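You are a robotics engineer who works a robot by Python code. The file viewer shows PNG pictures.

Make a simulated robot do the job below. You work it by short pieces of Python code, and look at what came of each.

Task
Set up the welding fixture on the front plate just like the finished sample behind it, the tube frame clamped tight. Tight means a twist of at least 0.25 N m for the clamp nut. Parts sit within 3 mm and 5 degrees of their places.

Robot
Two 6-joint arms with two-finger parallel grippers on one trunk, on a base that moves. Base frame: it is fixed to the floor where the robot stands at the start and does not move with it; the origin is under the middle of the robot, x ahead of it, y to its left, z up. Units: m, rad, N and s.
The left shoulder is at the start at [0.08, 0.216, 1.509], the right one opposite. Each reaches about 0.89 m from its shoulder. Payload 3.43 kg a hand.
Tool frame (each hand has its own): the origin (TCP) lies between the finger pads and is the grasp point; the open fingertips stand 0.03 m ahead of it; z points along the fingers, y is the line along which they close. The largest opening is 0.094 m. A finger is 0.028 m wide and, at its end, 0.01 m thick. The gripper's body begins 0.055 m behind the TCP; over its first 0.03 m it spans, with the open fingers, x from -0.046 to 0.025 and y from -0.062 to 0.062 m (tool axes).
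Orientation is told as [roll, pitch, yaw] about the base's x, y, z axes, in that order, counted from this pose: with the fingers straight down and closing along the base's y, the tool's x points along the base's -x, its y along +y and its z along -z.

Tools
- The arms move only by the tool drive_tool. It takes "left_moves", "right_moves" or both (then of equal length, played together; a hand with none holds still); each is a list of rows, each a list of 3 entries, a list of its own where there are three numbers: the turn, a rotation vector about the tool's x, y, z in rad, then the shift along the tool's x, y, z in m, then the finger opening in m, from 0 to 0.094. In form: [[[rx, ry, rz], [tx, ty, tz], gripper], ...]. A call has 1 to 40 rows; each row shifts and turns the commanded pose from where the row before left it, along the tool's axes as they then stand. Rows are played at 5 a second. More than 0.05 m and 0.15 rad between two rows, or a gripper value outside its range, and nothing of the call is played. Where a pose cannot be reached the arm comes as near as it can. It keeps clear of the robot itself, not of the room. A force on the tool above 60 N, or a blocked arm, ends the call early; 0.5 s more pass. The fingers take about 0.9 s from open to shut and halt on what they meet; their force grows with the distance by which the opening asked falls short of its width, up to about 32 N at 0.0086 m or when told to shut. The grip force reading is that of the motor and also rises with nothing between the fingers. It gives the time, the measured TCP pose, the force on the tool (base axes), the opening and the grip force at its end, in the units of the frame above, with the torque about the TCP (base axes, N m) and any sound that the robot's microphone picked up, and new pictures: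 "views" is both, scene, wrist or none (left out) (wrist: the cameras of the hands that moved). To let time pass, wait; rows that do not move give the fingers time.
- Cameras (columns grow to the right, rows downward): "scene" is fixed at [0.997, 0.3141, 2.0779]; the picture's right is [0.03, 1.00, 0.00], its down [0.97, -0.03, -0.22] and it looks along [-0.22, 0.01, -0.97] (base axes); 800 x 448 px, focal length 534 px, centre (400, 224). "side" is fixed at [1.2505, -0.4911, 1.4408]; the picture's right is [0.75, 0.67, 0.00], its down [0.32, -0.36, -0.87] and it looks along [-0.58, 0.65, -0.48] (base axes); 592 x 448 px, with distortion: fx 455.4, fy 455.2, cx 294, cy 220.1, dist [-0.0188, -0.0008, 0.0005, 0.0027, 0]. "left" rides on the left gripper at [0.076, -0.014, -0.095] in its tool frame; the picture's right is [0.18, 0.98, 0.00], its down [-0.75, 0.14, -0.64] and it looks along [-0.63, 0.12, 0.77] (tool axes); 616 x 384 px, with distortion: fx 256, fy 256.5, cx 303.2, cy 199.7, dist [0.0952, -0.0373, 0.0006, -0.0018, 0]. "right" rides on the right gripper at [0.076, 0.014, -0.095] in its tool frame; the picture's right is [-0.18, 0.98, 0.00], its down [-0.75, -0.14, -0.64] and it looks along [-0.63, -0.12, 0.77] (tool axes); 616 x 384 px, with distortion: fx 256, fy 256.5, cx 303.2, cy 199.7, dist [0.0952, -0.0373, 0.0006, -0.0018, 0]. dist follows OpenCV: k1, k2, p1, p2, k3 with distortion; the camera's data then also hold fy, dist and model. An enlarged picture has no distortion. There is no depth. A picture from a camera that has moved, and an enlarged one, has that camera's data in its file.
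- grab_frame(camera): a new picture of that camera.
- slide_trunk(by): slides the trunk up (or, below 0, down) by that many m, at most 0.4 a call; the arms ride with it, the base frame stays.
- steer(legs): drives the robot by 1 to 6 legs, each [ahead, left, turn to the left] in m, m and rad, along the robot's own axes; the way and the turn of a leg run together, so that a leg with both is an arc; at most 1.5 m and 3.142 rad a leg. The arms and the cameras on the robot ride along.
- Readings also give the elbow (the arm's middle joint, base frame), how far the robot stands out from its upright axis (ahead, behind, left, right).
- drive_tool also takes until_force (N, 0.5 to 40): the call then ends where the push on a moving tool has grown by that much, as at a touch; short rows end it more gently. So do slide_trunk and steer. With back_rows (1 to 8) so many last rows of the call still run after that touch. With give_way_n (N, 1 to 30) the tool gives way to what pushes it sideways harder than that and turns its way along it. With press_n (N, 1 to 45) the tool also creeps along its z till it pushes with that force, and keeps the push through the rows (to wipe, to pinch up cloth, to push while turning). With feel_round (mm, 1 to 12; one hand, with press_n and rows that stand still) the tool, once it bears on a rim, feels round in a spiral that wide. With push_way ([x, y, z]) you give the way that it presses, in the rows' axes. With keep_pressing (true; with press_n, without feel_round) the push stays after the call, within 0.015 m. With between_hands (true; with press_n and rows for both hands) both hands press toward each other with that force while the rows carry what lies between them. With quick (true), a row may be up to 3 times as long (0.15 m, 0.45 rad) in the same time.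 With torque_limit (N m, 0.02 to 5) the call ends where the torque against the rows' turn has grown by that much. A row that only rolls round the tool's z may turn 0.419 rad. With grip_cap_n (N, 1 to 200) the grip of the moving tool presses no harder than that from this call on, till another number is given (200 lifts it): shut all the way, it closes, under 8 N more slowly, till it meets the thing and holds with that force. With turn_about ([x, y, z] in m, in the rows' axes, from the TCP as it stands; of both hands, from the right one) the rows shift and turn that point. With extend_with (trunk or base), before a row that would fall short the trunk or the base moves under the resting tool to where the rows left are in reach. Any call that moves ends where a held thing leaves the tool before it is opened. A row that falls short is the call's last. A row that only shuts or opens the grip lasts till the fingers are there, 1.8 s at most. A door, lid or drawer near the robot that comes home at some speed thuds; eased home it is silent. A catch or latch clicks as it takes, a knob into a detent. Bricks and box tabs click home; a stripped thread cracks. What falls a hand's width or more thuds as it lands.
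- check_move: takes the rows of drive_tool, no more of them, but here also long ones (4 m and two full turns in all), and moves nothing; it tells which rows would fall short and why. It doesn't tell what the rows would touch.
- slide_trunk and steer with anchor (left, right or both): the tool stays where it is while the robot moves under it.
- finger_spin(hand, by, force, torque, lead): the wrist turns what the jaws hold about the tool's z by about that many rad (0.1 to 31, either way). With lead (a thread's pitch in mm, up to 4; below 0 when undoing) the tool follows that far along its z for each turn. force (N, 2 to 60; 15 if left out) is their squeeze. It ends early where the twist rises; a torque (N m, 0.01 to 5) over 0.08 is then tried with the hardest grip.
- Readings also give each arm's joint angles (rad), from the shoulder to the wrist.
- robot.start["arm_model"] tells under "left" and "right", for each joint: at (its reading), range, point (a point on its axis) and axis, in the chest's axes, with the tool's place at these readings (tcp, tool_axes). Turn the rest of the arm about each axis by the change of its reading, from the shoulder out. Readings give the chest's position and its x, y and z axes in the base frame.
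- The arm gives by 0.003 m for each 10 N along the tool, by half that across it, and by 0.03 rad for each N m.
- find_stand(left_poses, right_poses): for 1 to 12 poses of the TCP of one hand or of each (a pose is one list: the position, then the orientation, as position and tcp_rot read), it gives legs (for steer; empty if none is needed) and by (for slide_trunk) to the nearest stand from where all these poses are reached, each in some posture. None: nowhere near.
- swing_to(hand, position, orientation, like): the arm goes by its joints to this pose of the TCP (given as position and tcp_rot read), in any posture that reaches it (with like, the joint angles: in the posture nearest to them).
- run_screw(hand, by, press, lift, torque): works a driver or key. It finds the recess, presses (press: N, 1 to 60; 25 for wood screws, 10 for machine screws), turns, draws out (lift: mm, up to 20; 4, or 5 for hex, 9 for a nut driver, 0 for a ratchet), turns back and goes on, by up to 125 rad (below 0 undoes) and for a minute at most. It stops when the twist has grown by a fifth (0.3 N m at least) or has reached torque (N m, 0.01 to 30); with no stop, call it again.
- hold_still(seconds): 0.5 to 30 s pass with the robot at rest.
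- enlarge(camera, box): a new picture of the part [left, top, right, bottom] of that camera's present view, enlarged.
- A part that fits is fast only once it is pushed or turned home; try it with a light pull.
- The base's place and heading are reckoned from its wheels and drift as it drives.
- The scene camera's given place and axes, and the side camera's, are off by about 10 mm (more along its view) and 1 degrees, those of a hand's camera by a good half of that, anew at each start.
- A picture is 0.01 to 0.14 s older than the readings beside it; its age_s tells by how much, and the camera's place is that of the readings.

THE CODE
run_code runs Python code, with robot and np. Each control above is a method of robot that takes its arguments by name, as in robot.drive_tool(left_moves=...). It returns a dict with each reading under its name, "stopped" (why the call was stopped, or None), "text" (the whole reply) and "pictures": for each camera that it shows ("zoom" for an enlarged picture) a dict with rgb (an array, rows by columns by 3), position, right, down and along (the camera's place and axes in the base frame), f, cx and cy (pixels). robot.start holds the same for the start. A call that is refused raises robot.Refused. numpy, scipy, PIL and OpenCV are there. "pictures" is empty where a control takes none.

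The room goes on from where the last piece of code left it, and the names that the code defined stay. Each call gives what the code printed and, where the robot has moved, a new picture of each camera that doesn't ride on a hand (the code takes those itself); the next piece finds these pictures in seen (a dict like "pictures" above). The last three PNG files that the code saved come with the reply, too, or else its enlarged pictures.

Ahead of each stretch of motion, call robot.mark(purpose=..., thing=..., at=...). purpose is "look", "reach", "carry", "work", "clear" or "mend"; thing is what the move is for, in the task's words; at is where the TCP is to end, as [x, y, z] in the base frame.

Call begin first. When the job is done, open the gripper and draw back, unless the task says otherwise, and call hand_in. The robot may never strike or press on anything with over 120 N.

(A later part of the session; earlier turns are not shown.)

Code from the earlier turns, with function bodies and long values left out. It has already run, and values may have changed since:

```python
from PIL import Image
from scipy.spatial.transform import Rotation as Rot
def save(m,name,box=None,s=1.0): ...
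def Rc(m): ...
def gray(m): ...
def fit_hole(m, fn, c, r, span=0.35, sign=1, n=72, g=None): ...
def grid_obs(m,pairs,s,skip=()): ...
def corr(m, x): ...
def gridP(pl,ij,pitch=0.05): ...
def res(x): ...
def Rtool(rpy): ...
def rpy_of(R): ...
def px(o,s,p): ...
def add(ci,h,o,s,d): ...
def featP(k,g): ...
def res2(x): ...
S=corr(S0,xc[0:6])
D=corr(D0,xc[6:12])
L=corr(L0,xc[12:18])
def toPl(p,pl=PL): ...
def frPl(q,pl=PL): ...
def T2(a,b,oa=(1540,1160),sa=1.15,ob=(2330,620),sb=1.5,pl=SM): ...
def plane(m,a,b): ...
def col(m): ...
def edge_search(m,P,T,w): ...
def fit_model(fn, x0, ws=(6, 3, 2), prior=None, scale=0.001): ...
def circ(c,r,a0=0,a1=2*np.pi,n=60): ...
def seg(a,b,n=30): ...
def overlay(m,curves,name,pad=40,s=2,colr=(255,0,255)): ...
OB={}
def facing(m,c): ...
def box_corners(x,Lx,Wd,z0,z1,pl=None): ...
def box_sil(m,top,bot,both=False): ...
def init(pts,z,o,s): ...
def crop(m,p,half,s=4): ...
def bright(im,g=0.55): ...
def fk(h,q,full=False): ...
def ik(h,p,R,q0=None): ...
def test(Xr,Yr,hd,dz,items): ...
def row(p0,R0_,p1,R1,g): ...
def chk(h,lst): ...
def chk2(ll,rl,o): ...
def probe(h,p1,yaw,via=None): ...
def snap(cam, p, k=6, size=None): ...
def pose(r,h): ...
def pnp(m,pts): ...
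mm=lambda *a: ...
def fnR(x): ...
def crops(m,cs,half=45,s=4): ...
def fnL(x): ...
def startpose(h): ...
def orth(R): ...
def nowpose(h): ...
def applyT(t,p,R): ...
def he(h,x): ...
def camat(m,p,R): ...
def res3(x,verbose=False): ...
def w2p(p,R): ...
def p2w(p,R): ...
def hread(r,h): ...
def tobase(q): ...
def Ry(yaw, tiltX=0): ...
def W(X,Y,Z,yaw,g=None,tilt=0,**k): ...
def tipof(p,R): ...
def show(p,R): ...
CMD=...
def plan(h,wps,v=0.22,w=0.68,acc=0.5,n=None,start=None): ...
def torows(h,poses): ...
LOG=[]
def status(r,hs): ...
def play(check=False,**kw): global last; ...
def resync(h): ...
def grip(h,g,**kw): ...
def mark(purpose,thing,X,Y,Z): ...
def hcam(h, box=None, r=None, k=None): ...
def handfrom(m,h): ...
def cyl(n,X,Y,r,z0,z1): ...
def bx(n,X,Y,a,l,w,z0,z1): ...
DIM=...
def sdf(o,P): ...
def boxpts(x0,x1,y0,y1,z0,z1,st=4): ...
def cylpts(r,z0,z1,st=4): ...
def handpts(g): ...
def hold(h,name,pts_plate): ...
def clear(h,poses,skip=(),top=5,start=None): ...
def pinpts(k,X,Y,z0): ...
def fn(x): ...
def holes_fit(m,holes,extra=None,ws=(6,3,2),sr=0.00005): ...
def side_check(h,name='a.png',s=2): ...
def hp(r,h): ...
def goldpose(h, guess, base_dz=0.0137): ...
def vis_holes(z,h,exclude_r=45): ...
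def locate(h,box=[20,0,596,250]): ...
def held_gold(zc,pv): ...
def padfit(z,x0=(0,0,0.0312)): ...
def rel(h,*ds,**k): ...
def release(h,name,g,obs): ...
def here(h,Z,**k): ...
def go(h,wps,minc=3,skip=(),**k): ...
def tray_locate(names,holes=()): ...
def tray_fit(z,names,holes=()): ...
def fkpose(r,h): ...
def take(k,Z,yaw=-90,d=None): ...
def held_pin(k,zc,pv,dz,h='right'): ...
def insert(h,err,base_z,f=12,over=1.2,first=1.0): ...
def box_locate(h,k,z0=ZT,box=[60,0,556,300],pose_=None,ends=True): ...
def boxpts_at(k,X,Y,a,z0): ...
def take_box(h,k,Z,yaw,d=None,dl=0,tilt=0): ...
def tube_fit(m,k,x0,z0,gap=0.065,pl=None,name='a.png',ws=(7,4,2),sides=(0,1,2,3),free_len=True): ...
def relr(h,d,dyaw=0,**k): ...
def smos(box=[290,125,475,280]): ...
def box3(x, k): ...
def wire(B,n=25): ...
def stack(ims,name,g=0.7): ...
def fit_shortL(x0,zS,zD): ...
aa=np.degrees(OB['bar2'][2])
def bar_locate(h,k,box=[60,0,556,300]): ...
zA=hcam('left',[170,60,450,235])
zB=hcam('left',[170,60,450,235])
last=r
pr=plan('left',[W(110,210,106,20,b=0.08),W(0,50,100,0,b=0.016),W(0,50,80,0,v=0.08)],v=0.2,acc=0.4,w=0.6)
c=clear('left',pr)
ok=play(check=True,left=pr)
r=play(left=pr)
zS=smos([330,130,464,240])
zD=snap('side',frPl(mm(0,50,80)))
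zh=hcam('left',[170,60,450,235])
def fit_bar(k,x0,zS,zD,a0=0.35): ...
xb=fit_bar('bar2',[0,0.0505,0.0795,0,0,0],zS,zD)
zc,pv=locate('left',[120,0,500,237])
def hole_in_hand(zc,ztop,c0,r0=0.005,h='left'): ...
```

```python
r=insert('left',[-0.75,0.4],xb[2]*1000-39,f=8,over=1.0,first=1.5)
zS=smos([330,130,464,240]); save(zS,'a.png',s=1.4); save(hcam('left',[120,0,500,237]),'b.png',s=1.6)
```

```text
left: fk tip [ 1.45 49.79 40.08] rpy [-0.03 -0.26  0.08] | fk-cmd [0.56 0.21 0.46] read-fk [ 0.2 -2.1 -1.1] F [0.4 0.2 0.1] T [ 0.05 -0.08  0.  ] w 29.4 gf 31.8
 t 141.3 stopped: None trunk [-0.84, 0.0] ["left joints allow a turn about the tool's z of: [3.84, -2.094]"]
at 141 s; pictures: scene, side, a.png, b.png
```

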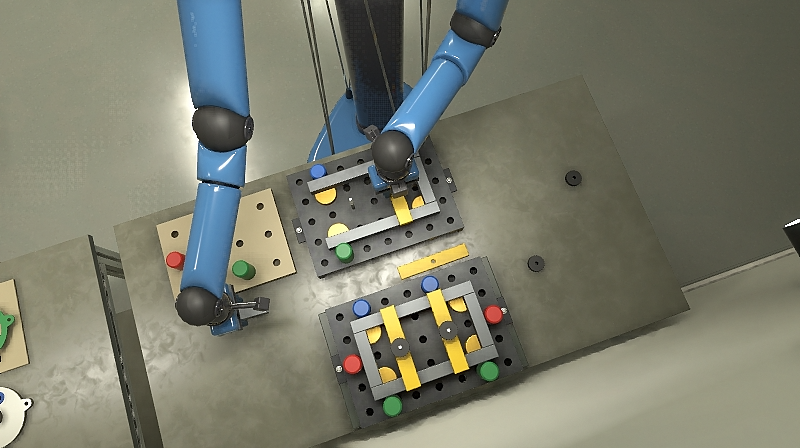

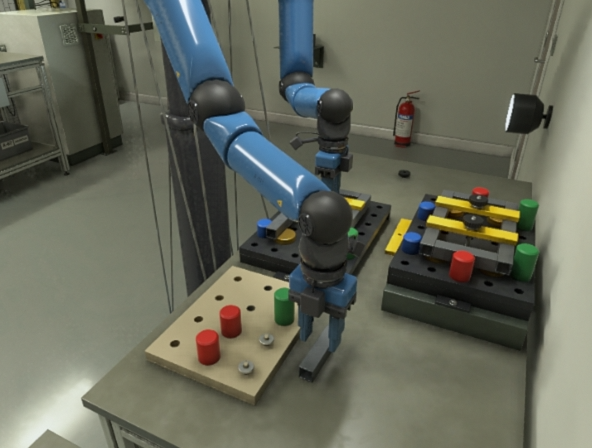

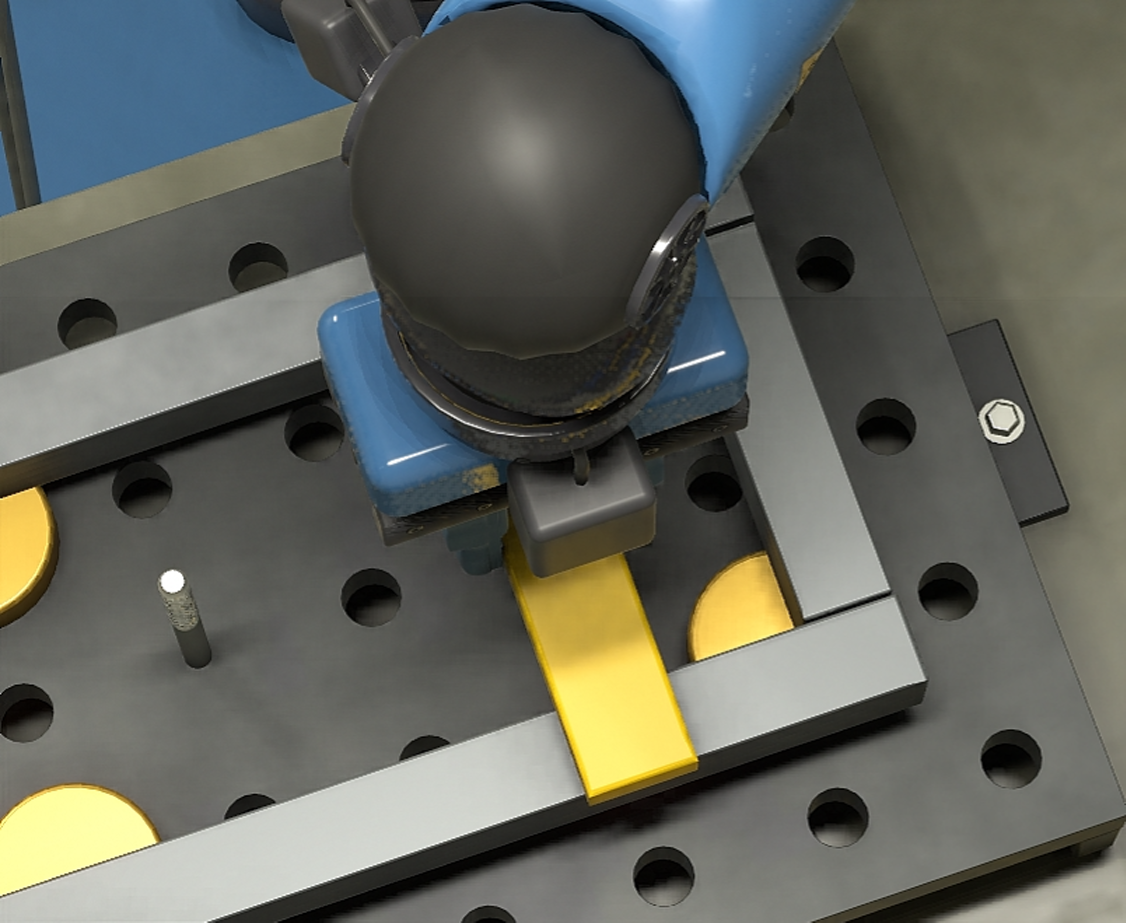

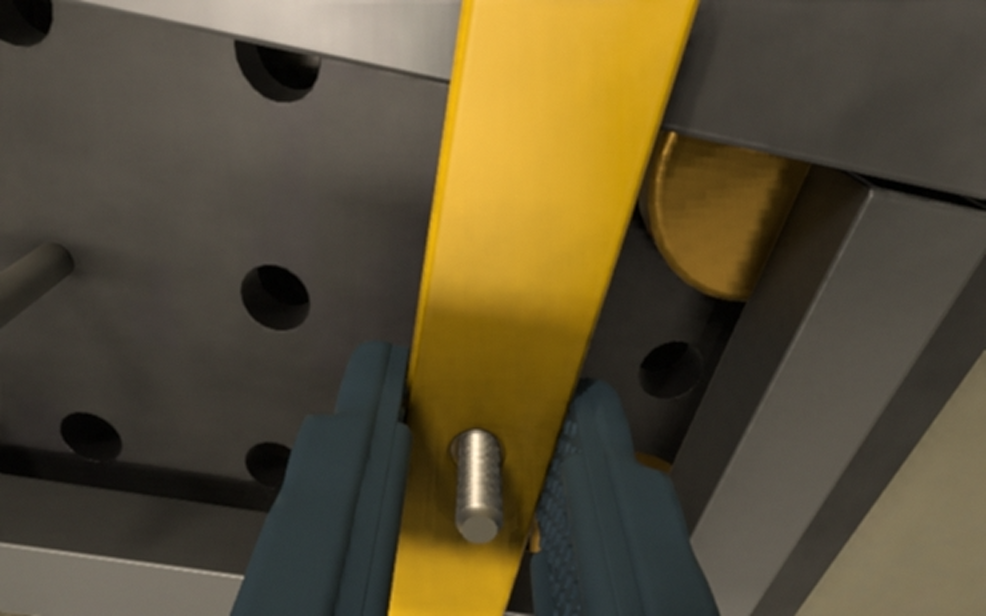

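```python
mark('clear','left clamp bar',0,50,85)
release('left','bar2',40,('b',0,50,0,166,30,39,51)); resync('left')
xa,ya=OB['bar1'][:2]*1000; aa=np.degrees(OB['bar1'][2])-180; gx,gy=171.0,ya+1
def along(Z,**k): return W(gx-(Z+35.7)*np.tan(np.radians(7)),gy,Z,aa,tilt=7,**k)
mark('reach','near clamp bar',gx,gy,-35.7)
pr=plan('left',[here('left',90,b=0.012),W(70,68,88,-45,tilt=3.5,b=0.04),along(72,g=40,b=0.03),along(-18,v=0.1)])
c=clear('left',pr,top=7); ok=play(check=True,left=pr)
clear('left',plan('left',[along(-35.7)],start=pr[-1]),start=pr[-1],top=7)
assert c>2 and ok
r=play(left=pr)
d=bar_locate('left','bar1'); side_check('left','b.png')
```

```text
left: fk tip [ 1.11 49.16 39.76] rpy [-0.07 -0.29 -0.04] | fk-cmd [ 0.2  -0.41  0.15] read-fk [ 0.5 -0.7 -1.9] F [-0.1 -0.1  0.3] T [-0.01 -0.01 -0.02] w 40.5 gf 0.1
 t 142.0 stopped: None trunk [-0.84, 0.0] ["left joints allow a turn about the tool's z of: [3.84, -2.094]"]
 clear: [(4.1, 'hand', 'bar2', 'row1'), (4.9, 'hand', 'sample', 'row19'), (6.7, 'hand', 's-100_50', 'row19'), (9.1, 'hand', 'plate', 'row19'), (11.6, 'hand', 'bar1', 'row19'), (15.2, 'hand', 'stud2', 'row2'), (18.2, 'hand', 'table', 'row19')]
19 rows: every row is in reach
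 clear: [(0.5, 'hand', 'table', 'row2'), (2.4, 'hand', 'bar1', 'row2'), (2.7, 'hand', 'sample', 'row2'), (4.7, 'hand', 's-100_50', 'row2'), (6.1, 'hand', 'plate', 'row1'), (28.0, 'hand', 'bar2', 'row1'), (31.7, 'hand', 'tubeB', 'row2')]
 left: fk tip [169.24  86.49 -18.06] rpy [  6.9    0.34 -89.21] | fk-cmd [ 0.46  1.01 -0.05] read-fk [ 0.6 -0.7 -0.9] F [-0.5 -0.2  0.2] T [-0.02 -0.01 -0.02] w 40.5 gf 0.1
 t 146.3 stopped: None trunk [-0.84, 0.0] ["left joints allow a turn about the tool's z of: [1.92, -4.014]"]
 vis tip [168.06  89.09 -15.91] rpy [  6.9    0.34 -89.2 ] vis-fk [-1.17  2.61  2.14]
px per mm 4.858462728017819
at 146 s; pictures: scene, side, a.png, b.png
```

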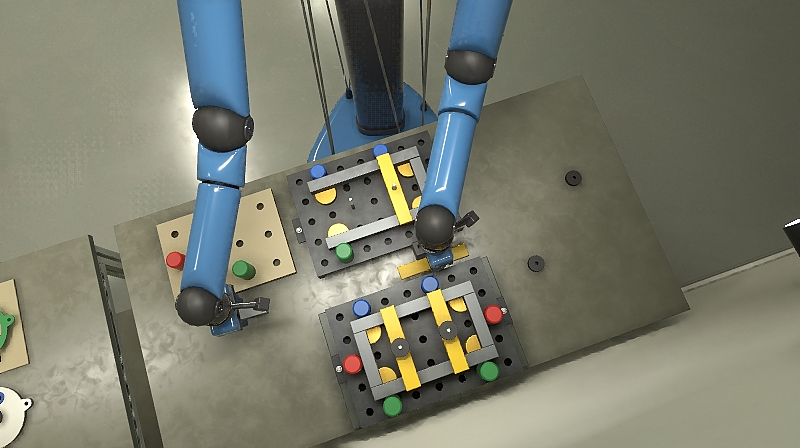

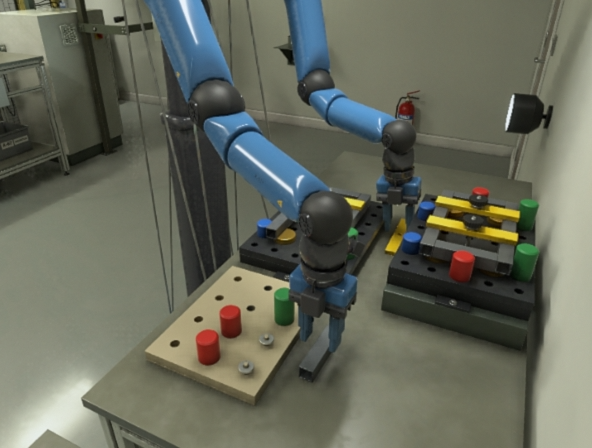

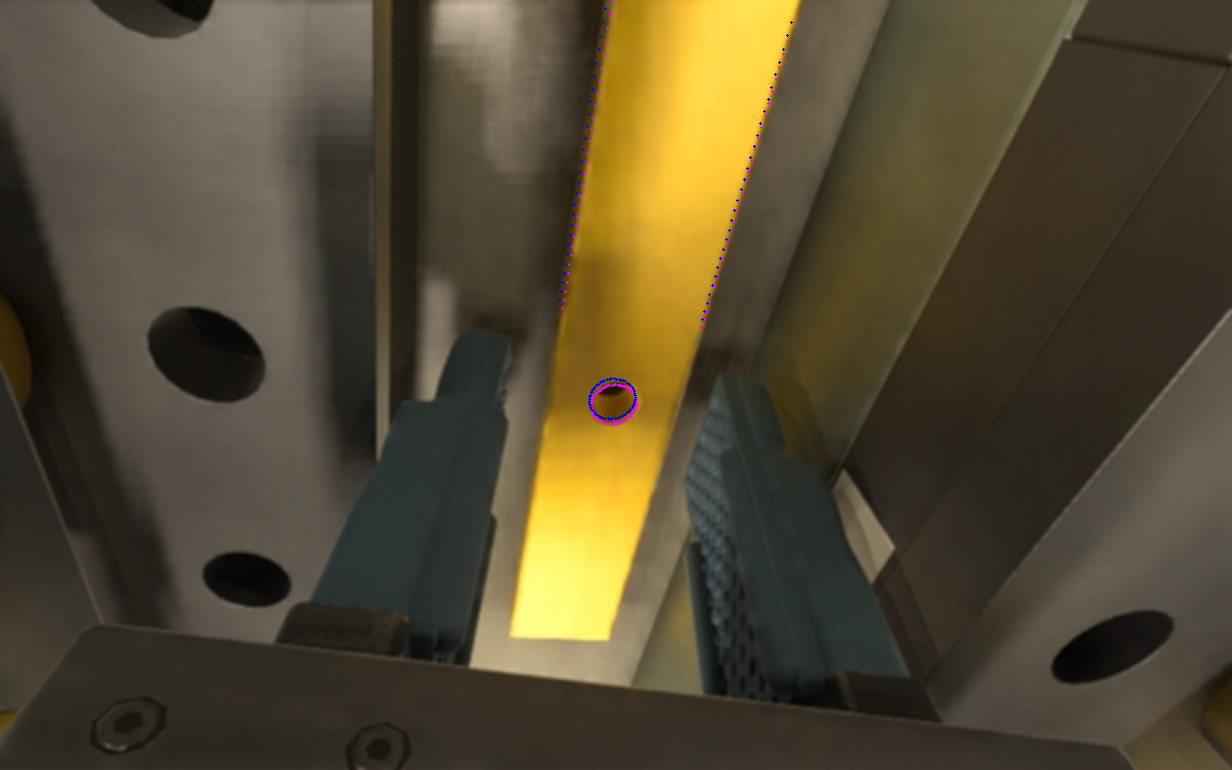

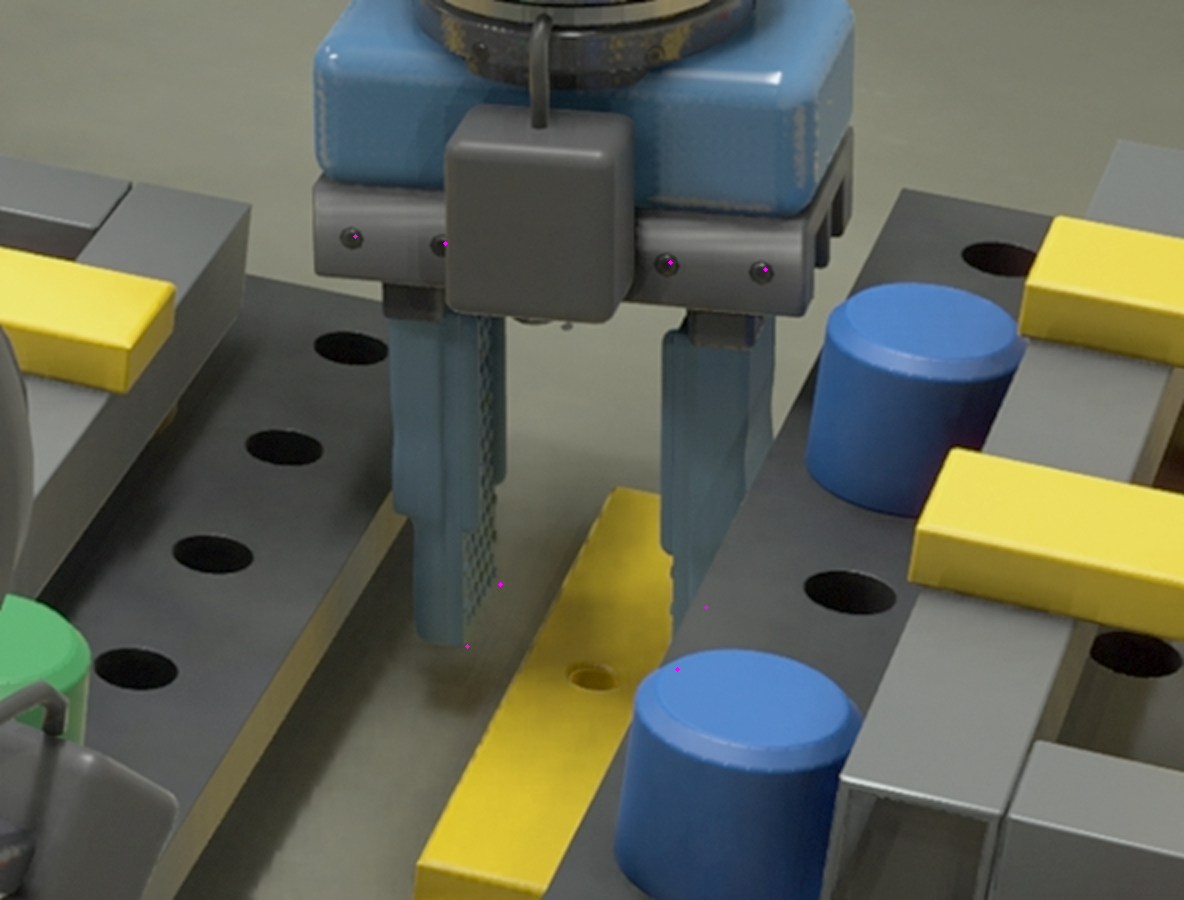

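```python
resync('left'); CMD['left'][0]=CMD['left'][0]+mm(-0.7,0,-0.1)
r=play(left=plan('left',[along(-23,b=0.003),along(-35.6)],v=0.025),until_force=4)
if r['stopped']: resync('left')
side_check('left','b.png')
assert tipof(*hp(last,'left'))[2]<-34
r=grip('left',0); assert r['left_grasp_force']>25
zA=hcam('left',[170,60,450,235])
mark('carry','right clamp bar',0,-50,40)
r=play(left=plan('left',[along(-15)],v=0.04))
zB=hcam('left',[170,60,450,235]); Image.fromarray(np.hstack([zA['rgb'],zB['rgb']])).save('a.png')
zD=snap('side',frPl(mm(170,40,-5))); save(zD,'c.png',s=2)
```

```text
left: fk tip [171.59  85.04 -34.73] rpy [  7.01  -0.23 -89.14] | fk-cmd [ 0.59 -0.15  0.87] read-fk [-1.  -1.4 -1.2] F [-1.  -0.4  2.2] T [0.07 0.04 0.  ] w 40.5 gf 0.1
 t 147.8 stopped: None trunk [-0.84, 0.0] ["left joints allow a turn about the tool's z of: [1.92, -4.014]"]
px per mm 4.830178624337967
 left: fk tip [170.89  84.97 -35.37] rpy [  6.98  -0.09 -89.15] | fk-cmd [-0.09 -0.29  0.23] read-fk [-0.1 -1.4 -0.6] F [-0.1  0.7  2.6] T [ 0.04  0.05 -0.05] w 29.8 gf 32.3
 t 148.5 stopped: None trunk [-0.84, 0.0] ["left joints allow a turn about the tool's z of: [1.92, -4.014]"]
 left: fk tip [168.21  85.21 -15.7 ] rpy [  6.93  -0.16 -89.18] | fk-cmd [-0.21 -0.01 -0.7 ] read-fk [-0.6 -1.6 -0.8] F [-0.4 -0.7 -2.4] T [ 0.01 -0.02  0.02] w 29.8 gf 31.9
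 t 149.6 stopped: None trunk [-0.84, 0.0] ["left joints allow a turn about the tool's z of: [1.92, -4.014]"]
at 150 s; pictures: scene, side, b.png, a.png, c.png
```

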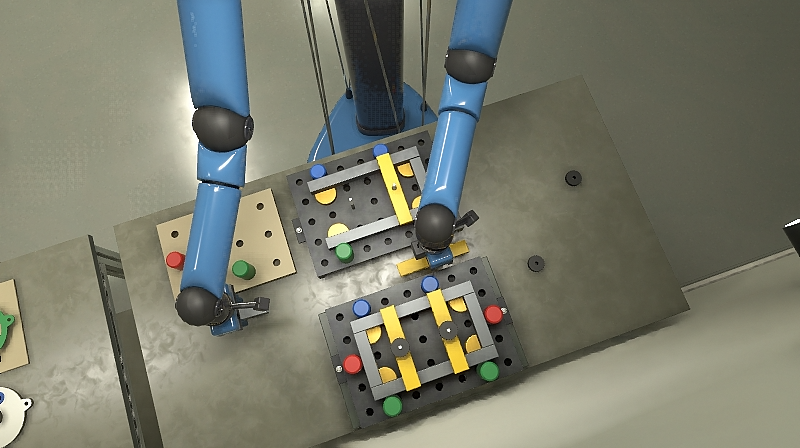

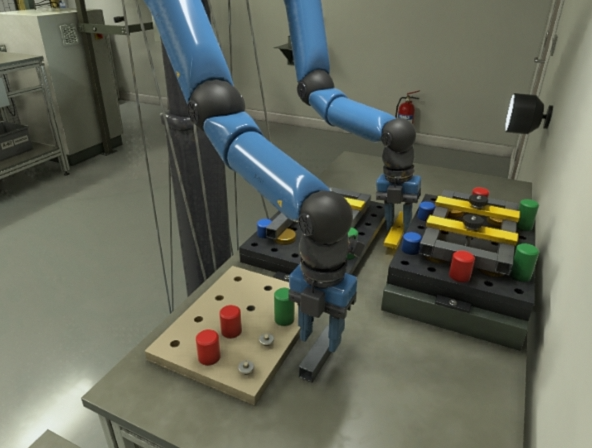

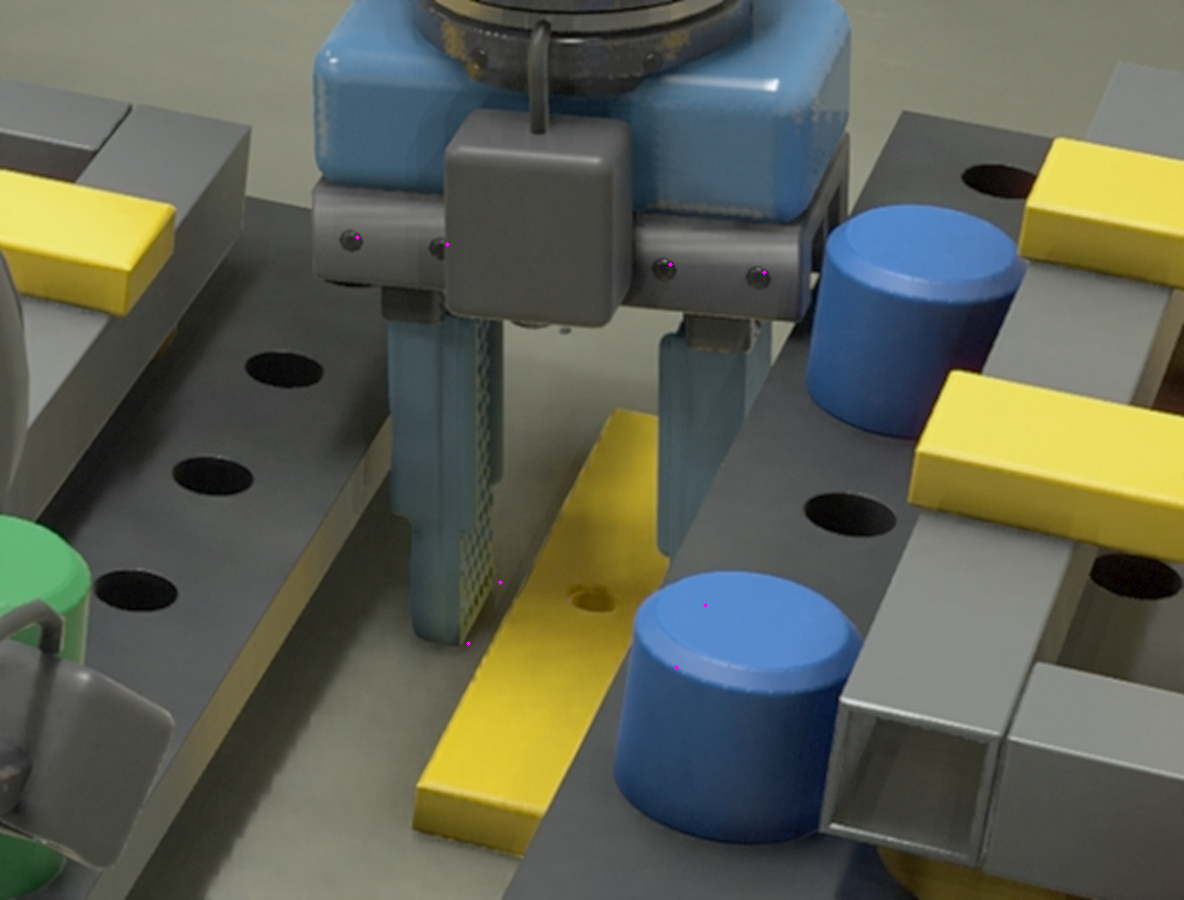

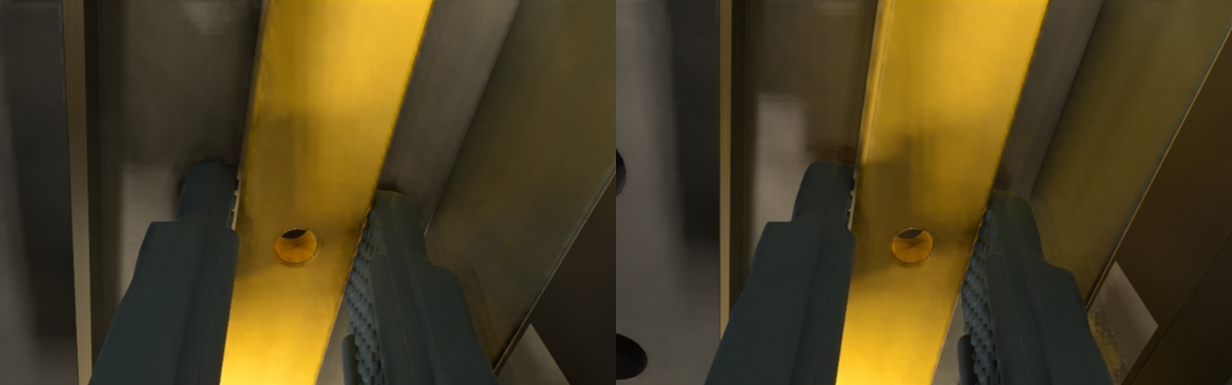

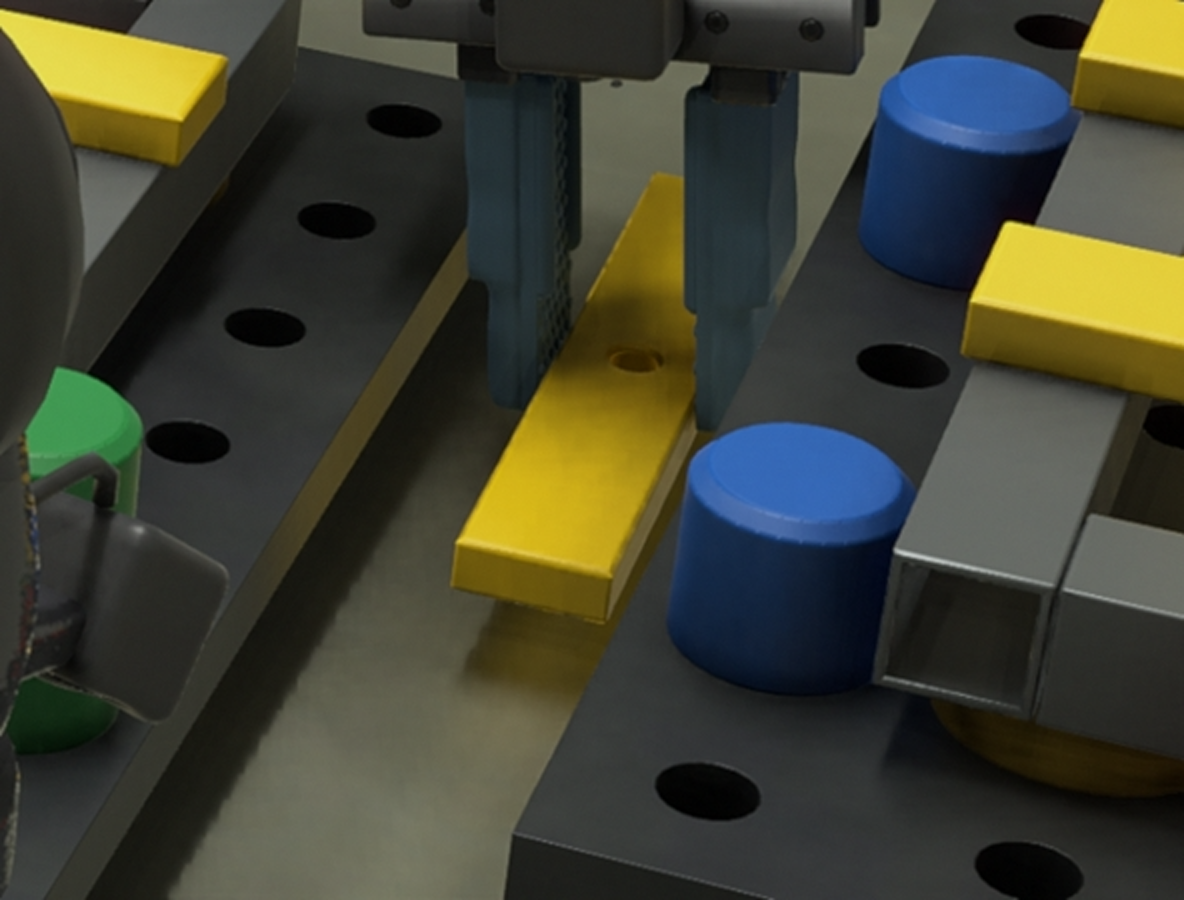

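```python
zS=snap('scene',frPl(mm(168,84,-10)))
def fit_bar1(x0):
    def fn(x):
        B=box3(x,'bar1')   # long axis toward +Y; side +1 is toward the robot
        return [(zD,*seg(B(-1,1,0.02),B(-1,-1,0.02),16)),(zD,*seg(B(-1,1,0.97),B(-1,-1,0.97),16)),(zD,*seg(B(-1,1,0),B(-1,1,1),10)),(zD,*seg(B(-1,-1,0),B(-1,-1,1),10)),(zD,*seg(B(-1,1,0.97),B(-0.3,1,0.97))),(zD,*seg(B(0.4,1,0.97),B(1,1,0.97))),(zD,*seg(B(-1,-1,0.97),B(-0.3,-1,0.97))),
          (zS,*seg(B(-1,1,0.97),B(-0.55,1,0.97))),(zS,*seg(B(-1,-1,0.03),B(-0.45,-1,0.03))),(zS,*seg(B(0.6,-1,0.03),B(1,-1,0.03))),(zS,*seg(B(0.6,1,0.97),B(1,1,0.97))),(zS,*seg(B(1,1,0.97),B(1,-1,0.97),14)),(zS,*seg(B(-1,1,0.03),B(-1,-1,0.03),14))]
    x,e,n=fit_model(fn,x0,ws=(7,4,2)); print(x[:3]*1000,np.degrees(x[3:]),e)
    stack([overlay(m,[P for mm_,P,T in fn(x) if mm_ is m],None,s=2.2) for m in(zS,zD)],'a.png',1); return x
xb1=fit_bar1([0.168,0.0843,-0.020,np.radians(90.8),0,np.radians(-2)])
```

```text
[167.3689  84.2861 -20.1384] [90.9198 -0.3077  0.1545] 0.25719815888101893
at 150 s; pictures: a.png
```

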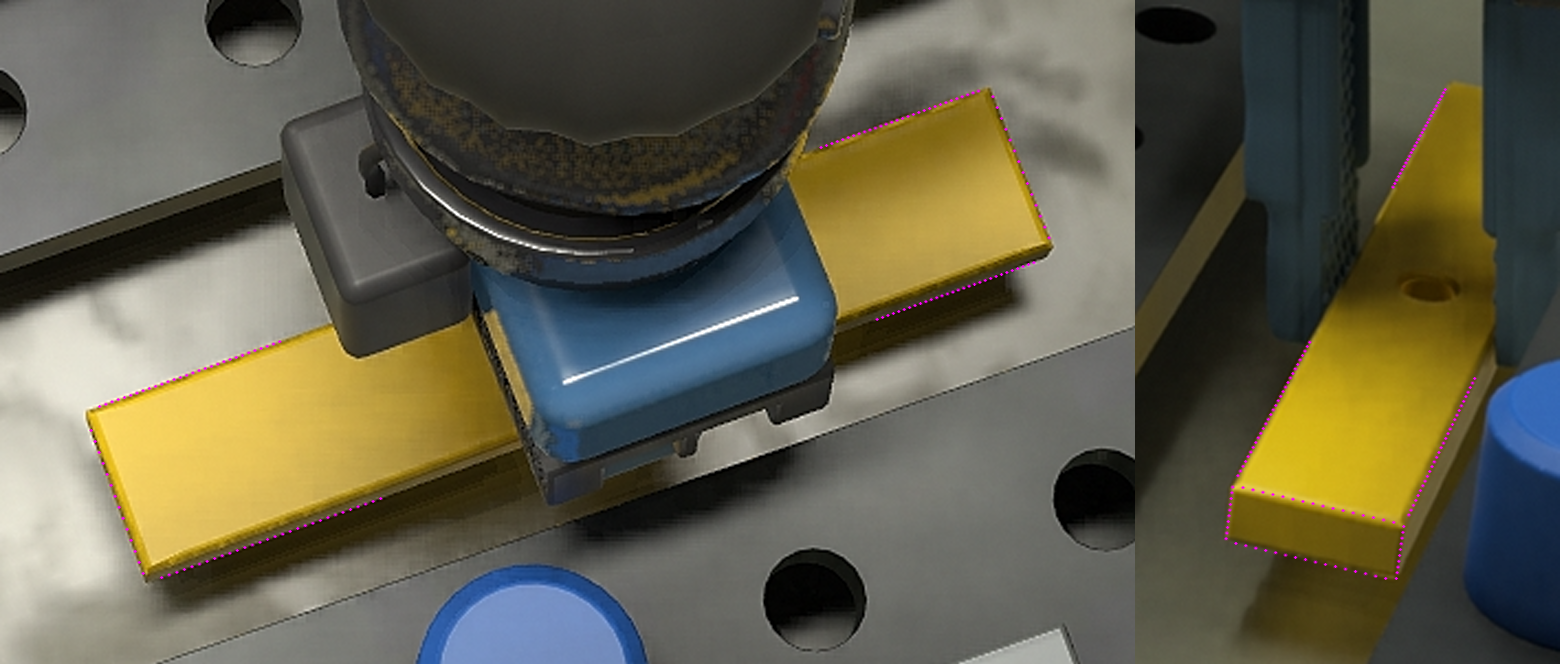

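```python
hold('left','bar1',boxpts_at('bar1',167.4,84.3,np.radians(90.9),-20.1))
def Wr(X,Y,Z,dy,R_,**k):
    R=Rot.from_euler('z',np.radians(dy)).as_matrix()@R_; return dict(p=mm(X,Y,Z)-R[:,2]*0.03,R=R,g=None,**k)
Rb1=CMD['left'][1].copy()
pr=plan('left',[along(30,v=0.12,b=0.01),Wr(140,74,100,0,Rb1,b=0.025),Wr(0,-50,104,89.1,Rb1,b=0.014),Wr(0,-50,84,89.1,Rb1,v=0.08)],v=0.18,acc=0.35,w=0.6)
c=clear('left',pr); ok=play(check=True,left=pr); assert c>3 and ok
r=play(left=pr); assert not r['stopped']
zS=smos([300,150,434,250]); zD=snap('side',frPl(mm(0,-50,80))); zh=hcam('left',[170,60,450,235])
save(zS,'a.png',s=1.4); save(zD,'b.png',s=1.6); save(zh,'c.png',s=1.6)
```

```text
clear: [(5.3, 'held', 'stud1', 'row20'), (7.2, 'hand', 's-100_50', 'row1'), (10.5, 'hand', 'sample', 'row1'), (13.4, 'hand', 'stud1', 'row20'), (15.2, 'hand', 'plate', 'row1')]
20 rows: every row is in reach
 left: fk tip [  0.42 -49.9   84.13] rpy [ 6.81  0.14 -0.42] | fk-cmd [0.52 0.2  0.14] read-fk [-0.1 -2.  -1.1] F [ 0.2  0.4 -1.4] T [-0.02 -0.01  0.  ] w 29.8 gf 32.5
 t 154.0 stopped: None trunk [-0.84, 0.0] ["left joints allow a turn about the tool's z of: [4.014, -1.92]"]
at 154 s; pictures: scene, side, a.png, b.png, c.png
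```

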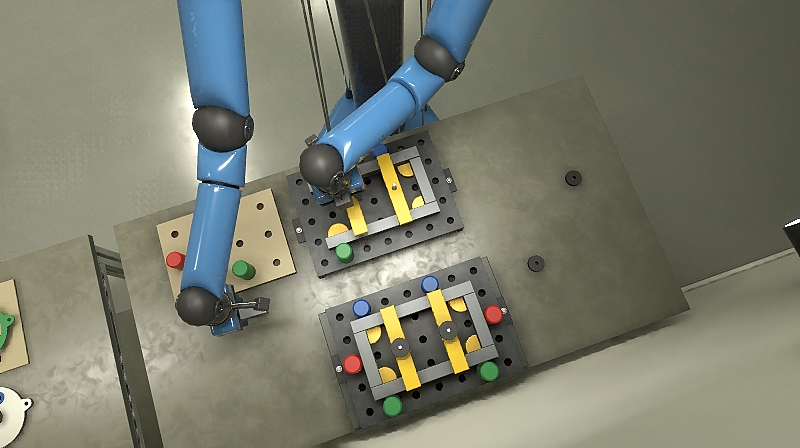

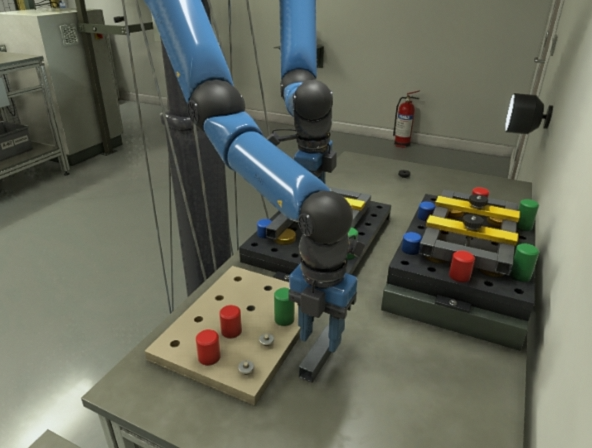

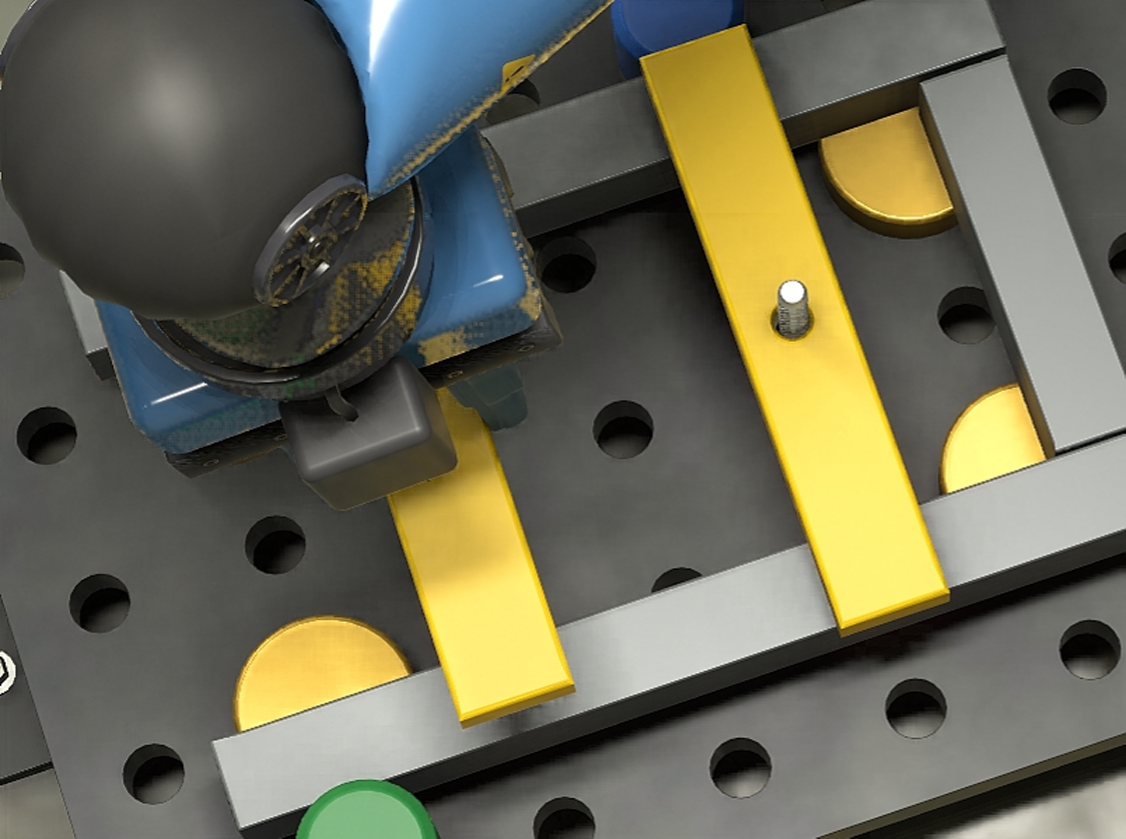

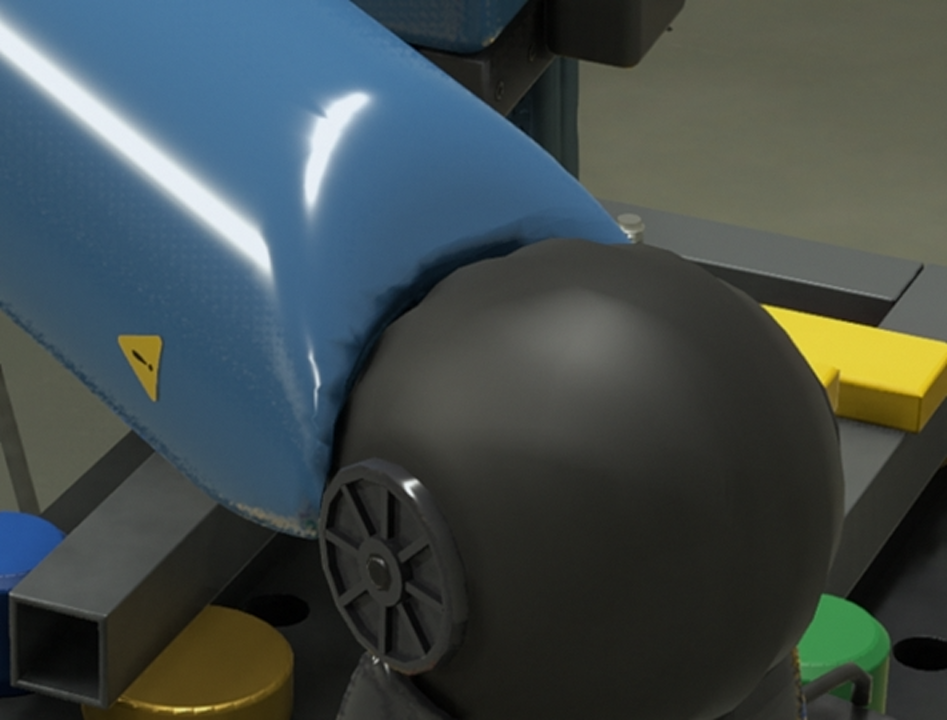

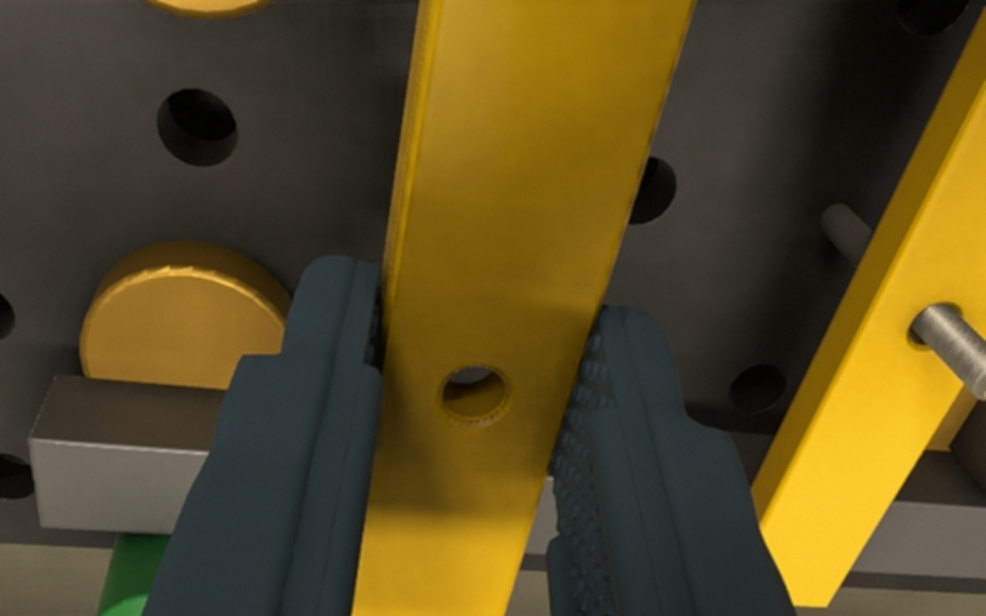

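```python
def fnb(x):
    B=box3(np.r_[x[0],x[1],0.0792,x[2],np.radians(0.3),0],'bar1')
    return [(zS,*seg(B(1,-1,0.04),B(1,1,0.04))),(zS,*seg(B(0.35,1,0.96),B(1,1,0.96))),(zS,*seg(B(0.35,-1,0.96),B(1,-1,0.96)))]
x,e,n=fit_model(fnb,[0.0005,-0.05,0],ws=(7,4,2)); print(x[:2]*1000,np.degrees(x[2]),e)
overlay(zS,[P for m,P,T in fnb(x)],'a.png',s=3)
zc,pv=locate('left',[100,0,560,260]); hh_=hole_in_hand(zc,90.2,x[:2]*1000)
zb2=tube_fit(zS,'bar2',[0,0.05,0],0.039,gap=0,ws=(5,3,2),name=None)
```

```text
[ -1.5622 -50.5068] -0.3096436500766455 0.06028671116929048
 vis 3 holes tip [ -0.88 -49.77  85.78] rpy [ 6.81  0.14 -0.42] vis-fk [-1.29  0.13  1.65]
 hole by hand camera [ -2.9703 -50.0509   4.0636] 1.0058775342601054
 bar2: X 0.74 Y 49.37 angle 0.03 e 0.22 [165.8619]
at 154 s; pictures: a.png, b.png
```

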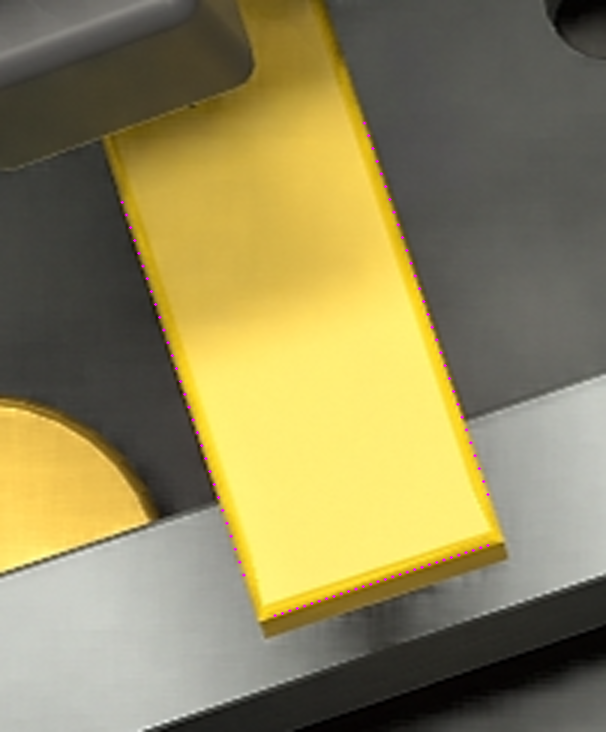

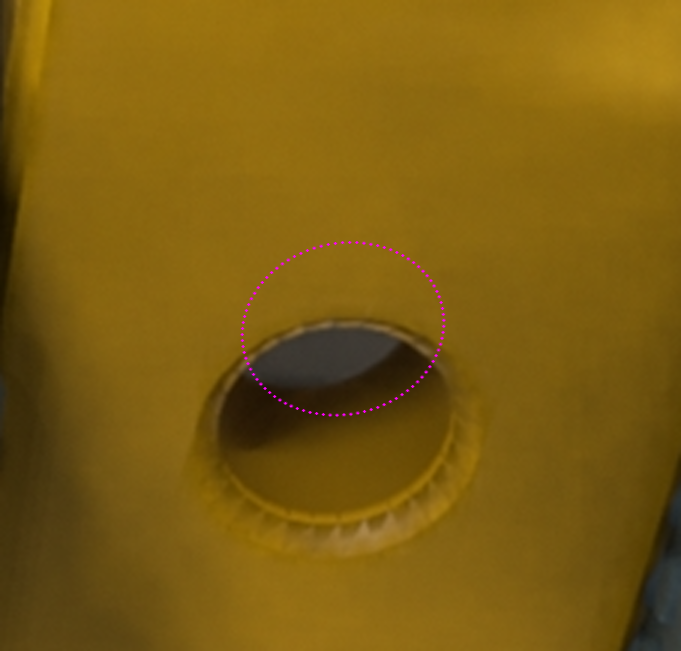

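```python
x,e,n=fit_model(fnb,[0.0013,-0.0505,-0.005],ws=(3,2)); print(x[:2]*1000,np.degrees(x[2]),e)
overlay(zS,[P for m,P,T in fnb(x)],'a.png',s=3)
hh_=hole_in_hand(zc,90.2,[1.5,-50],r0=0.0047)
```

```text
[  0.7302 -50.5365] -0.2839861233252362 0.0224720880543332
 hole by hand camera [  1.3349 -49.6079   4.7659] 0.16048992221513336
at 154 s; pictures: a.png, b.png
```

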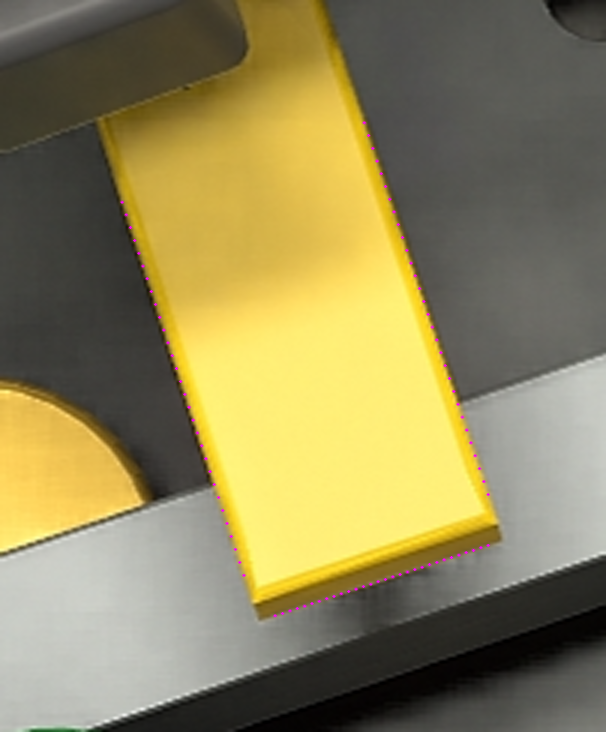

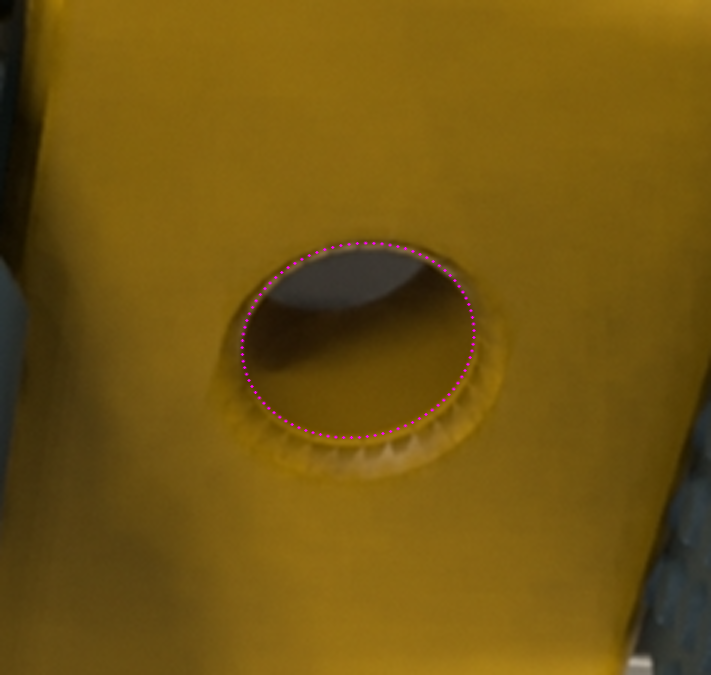

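```python
r=insert('left',[0.9,-0.2],79.3-39,f=8,over=0.8,first=1.5)
assert tipof(*hp(last,'left'))[2]<46
mark('clear','right clamp bar',0,-50,90)
release('left','bar1',42,('b',0,-50,0,166,30,39,51)); resync('left')
xa,ya=OB['nutA'][:2]*1000
mark('reach','first clamp nut',xa,ya,-38)
pr=plan('left',[here('left',97,b=0.012),W(22,70,96,22,tilt=0,b=0.05),W(xa,ya,55,90,50,b=0.04),W(xa,ya,-12,90)])
c=clear('left',pr); ok=play(check=True,left=pr); assert c>2 and ok
r=play(left=pr)
zS=smos(); save(zS,'a.png',s=1.2)
xb1=tube_fit(zS,'bar1',[0,-0.05,0],0.039,gap=0,ws=(5,3,2),name=None)
xtA=tube_fit(zS,'tubeA',[-0.0688,0,np.radians(90.4)],0.014,gap=0.07,ws=(5,3,2),name=None); xtB=tube_fit(zS,'tubeB',[0.068,0,np.pi/2],0.014,gap=0.07,ws=(5,3,2),name=None)
Image.fromarray(box_locate('right','shortR')).save('b.png')
```

```text
left: fk tip [ -1.34 -49.92  43.67] rpy [ 6.66  0.   -0.47] | fk-cmd [-0.41  0.06  0.79] read-fk [-0.6 -1.2 -0.2] F [-0.9 -0.6  1.2] T [ 0.01 -0.03 -0.03] w 29.9 gf 32.3
 t 156.3 stopped: None trunk [-0.84, 0.0] ["left joints allow a turn about the tool's z of: [4.014, -1.92]"]
 left: fk tip [ -1.26 -48.82  42.81] rpy [ 6.68  0.09 -0.48] | fk-cmd [-0.29  1.15 -0.07] read-fk [ 0.3 -1.  -0.9] F [-1.  -0.4 -0.4] T [ 0.04 -0.02 -0.05] w 42.1 gf 0.1
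 t 157.2 stopped: None trunk [-0.84, 0.0] ["left joints allow a turn about the tool's z of: [4.014, -1.92]"]
 clear: [(4.6, 'hand', 'bar1', 'row1'), (12.6, 'hand', 'stud1', 'row3'), (14.3, 'hand', 'nutA', 'row17'), (22.4, 'hand', 'stud2', 'row5'), (28.0, 'hand', 'table', 'row17')]
17 rows: every row is in reach
 left: fk tip [ 90.54 468.48 -10.39] rpy [-0.27 -0.26 90.29] | fk-cmd [-2.81  0.74  1.6 ] read-fk [-1.  -2.6 -0.2] F [ 0.1 -0.   0.6] T [ 0.01 -0.02  0.  ] w 50.0 gf 0.1
 t 161.1 stopped: None trunk [-0.84, 0.0] ["left joints allow a turn about the tool's z of: [4.014, -1.92]"]
 bar1: X -0.36 Y -49.74 angle -0.48 e 0.01 [165.9069]
 tubeA: X -68.83 Y -0.23 angle 90.41 e 0.24 [260.1387]
 tubeB: X 67.96 Y 0.07 angle 90.13 e 0.01 [259.313]
at 161 s; pictures: scene, side, a.png, b.png
```

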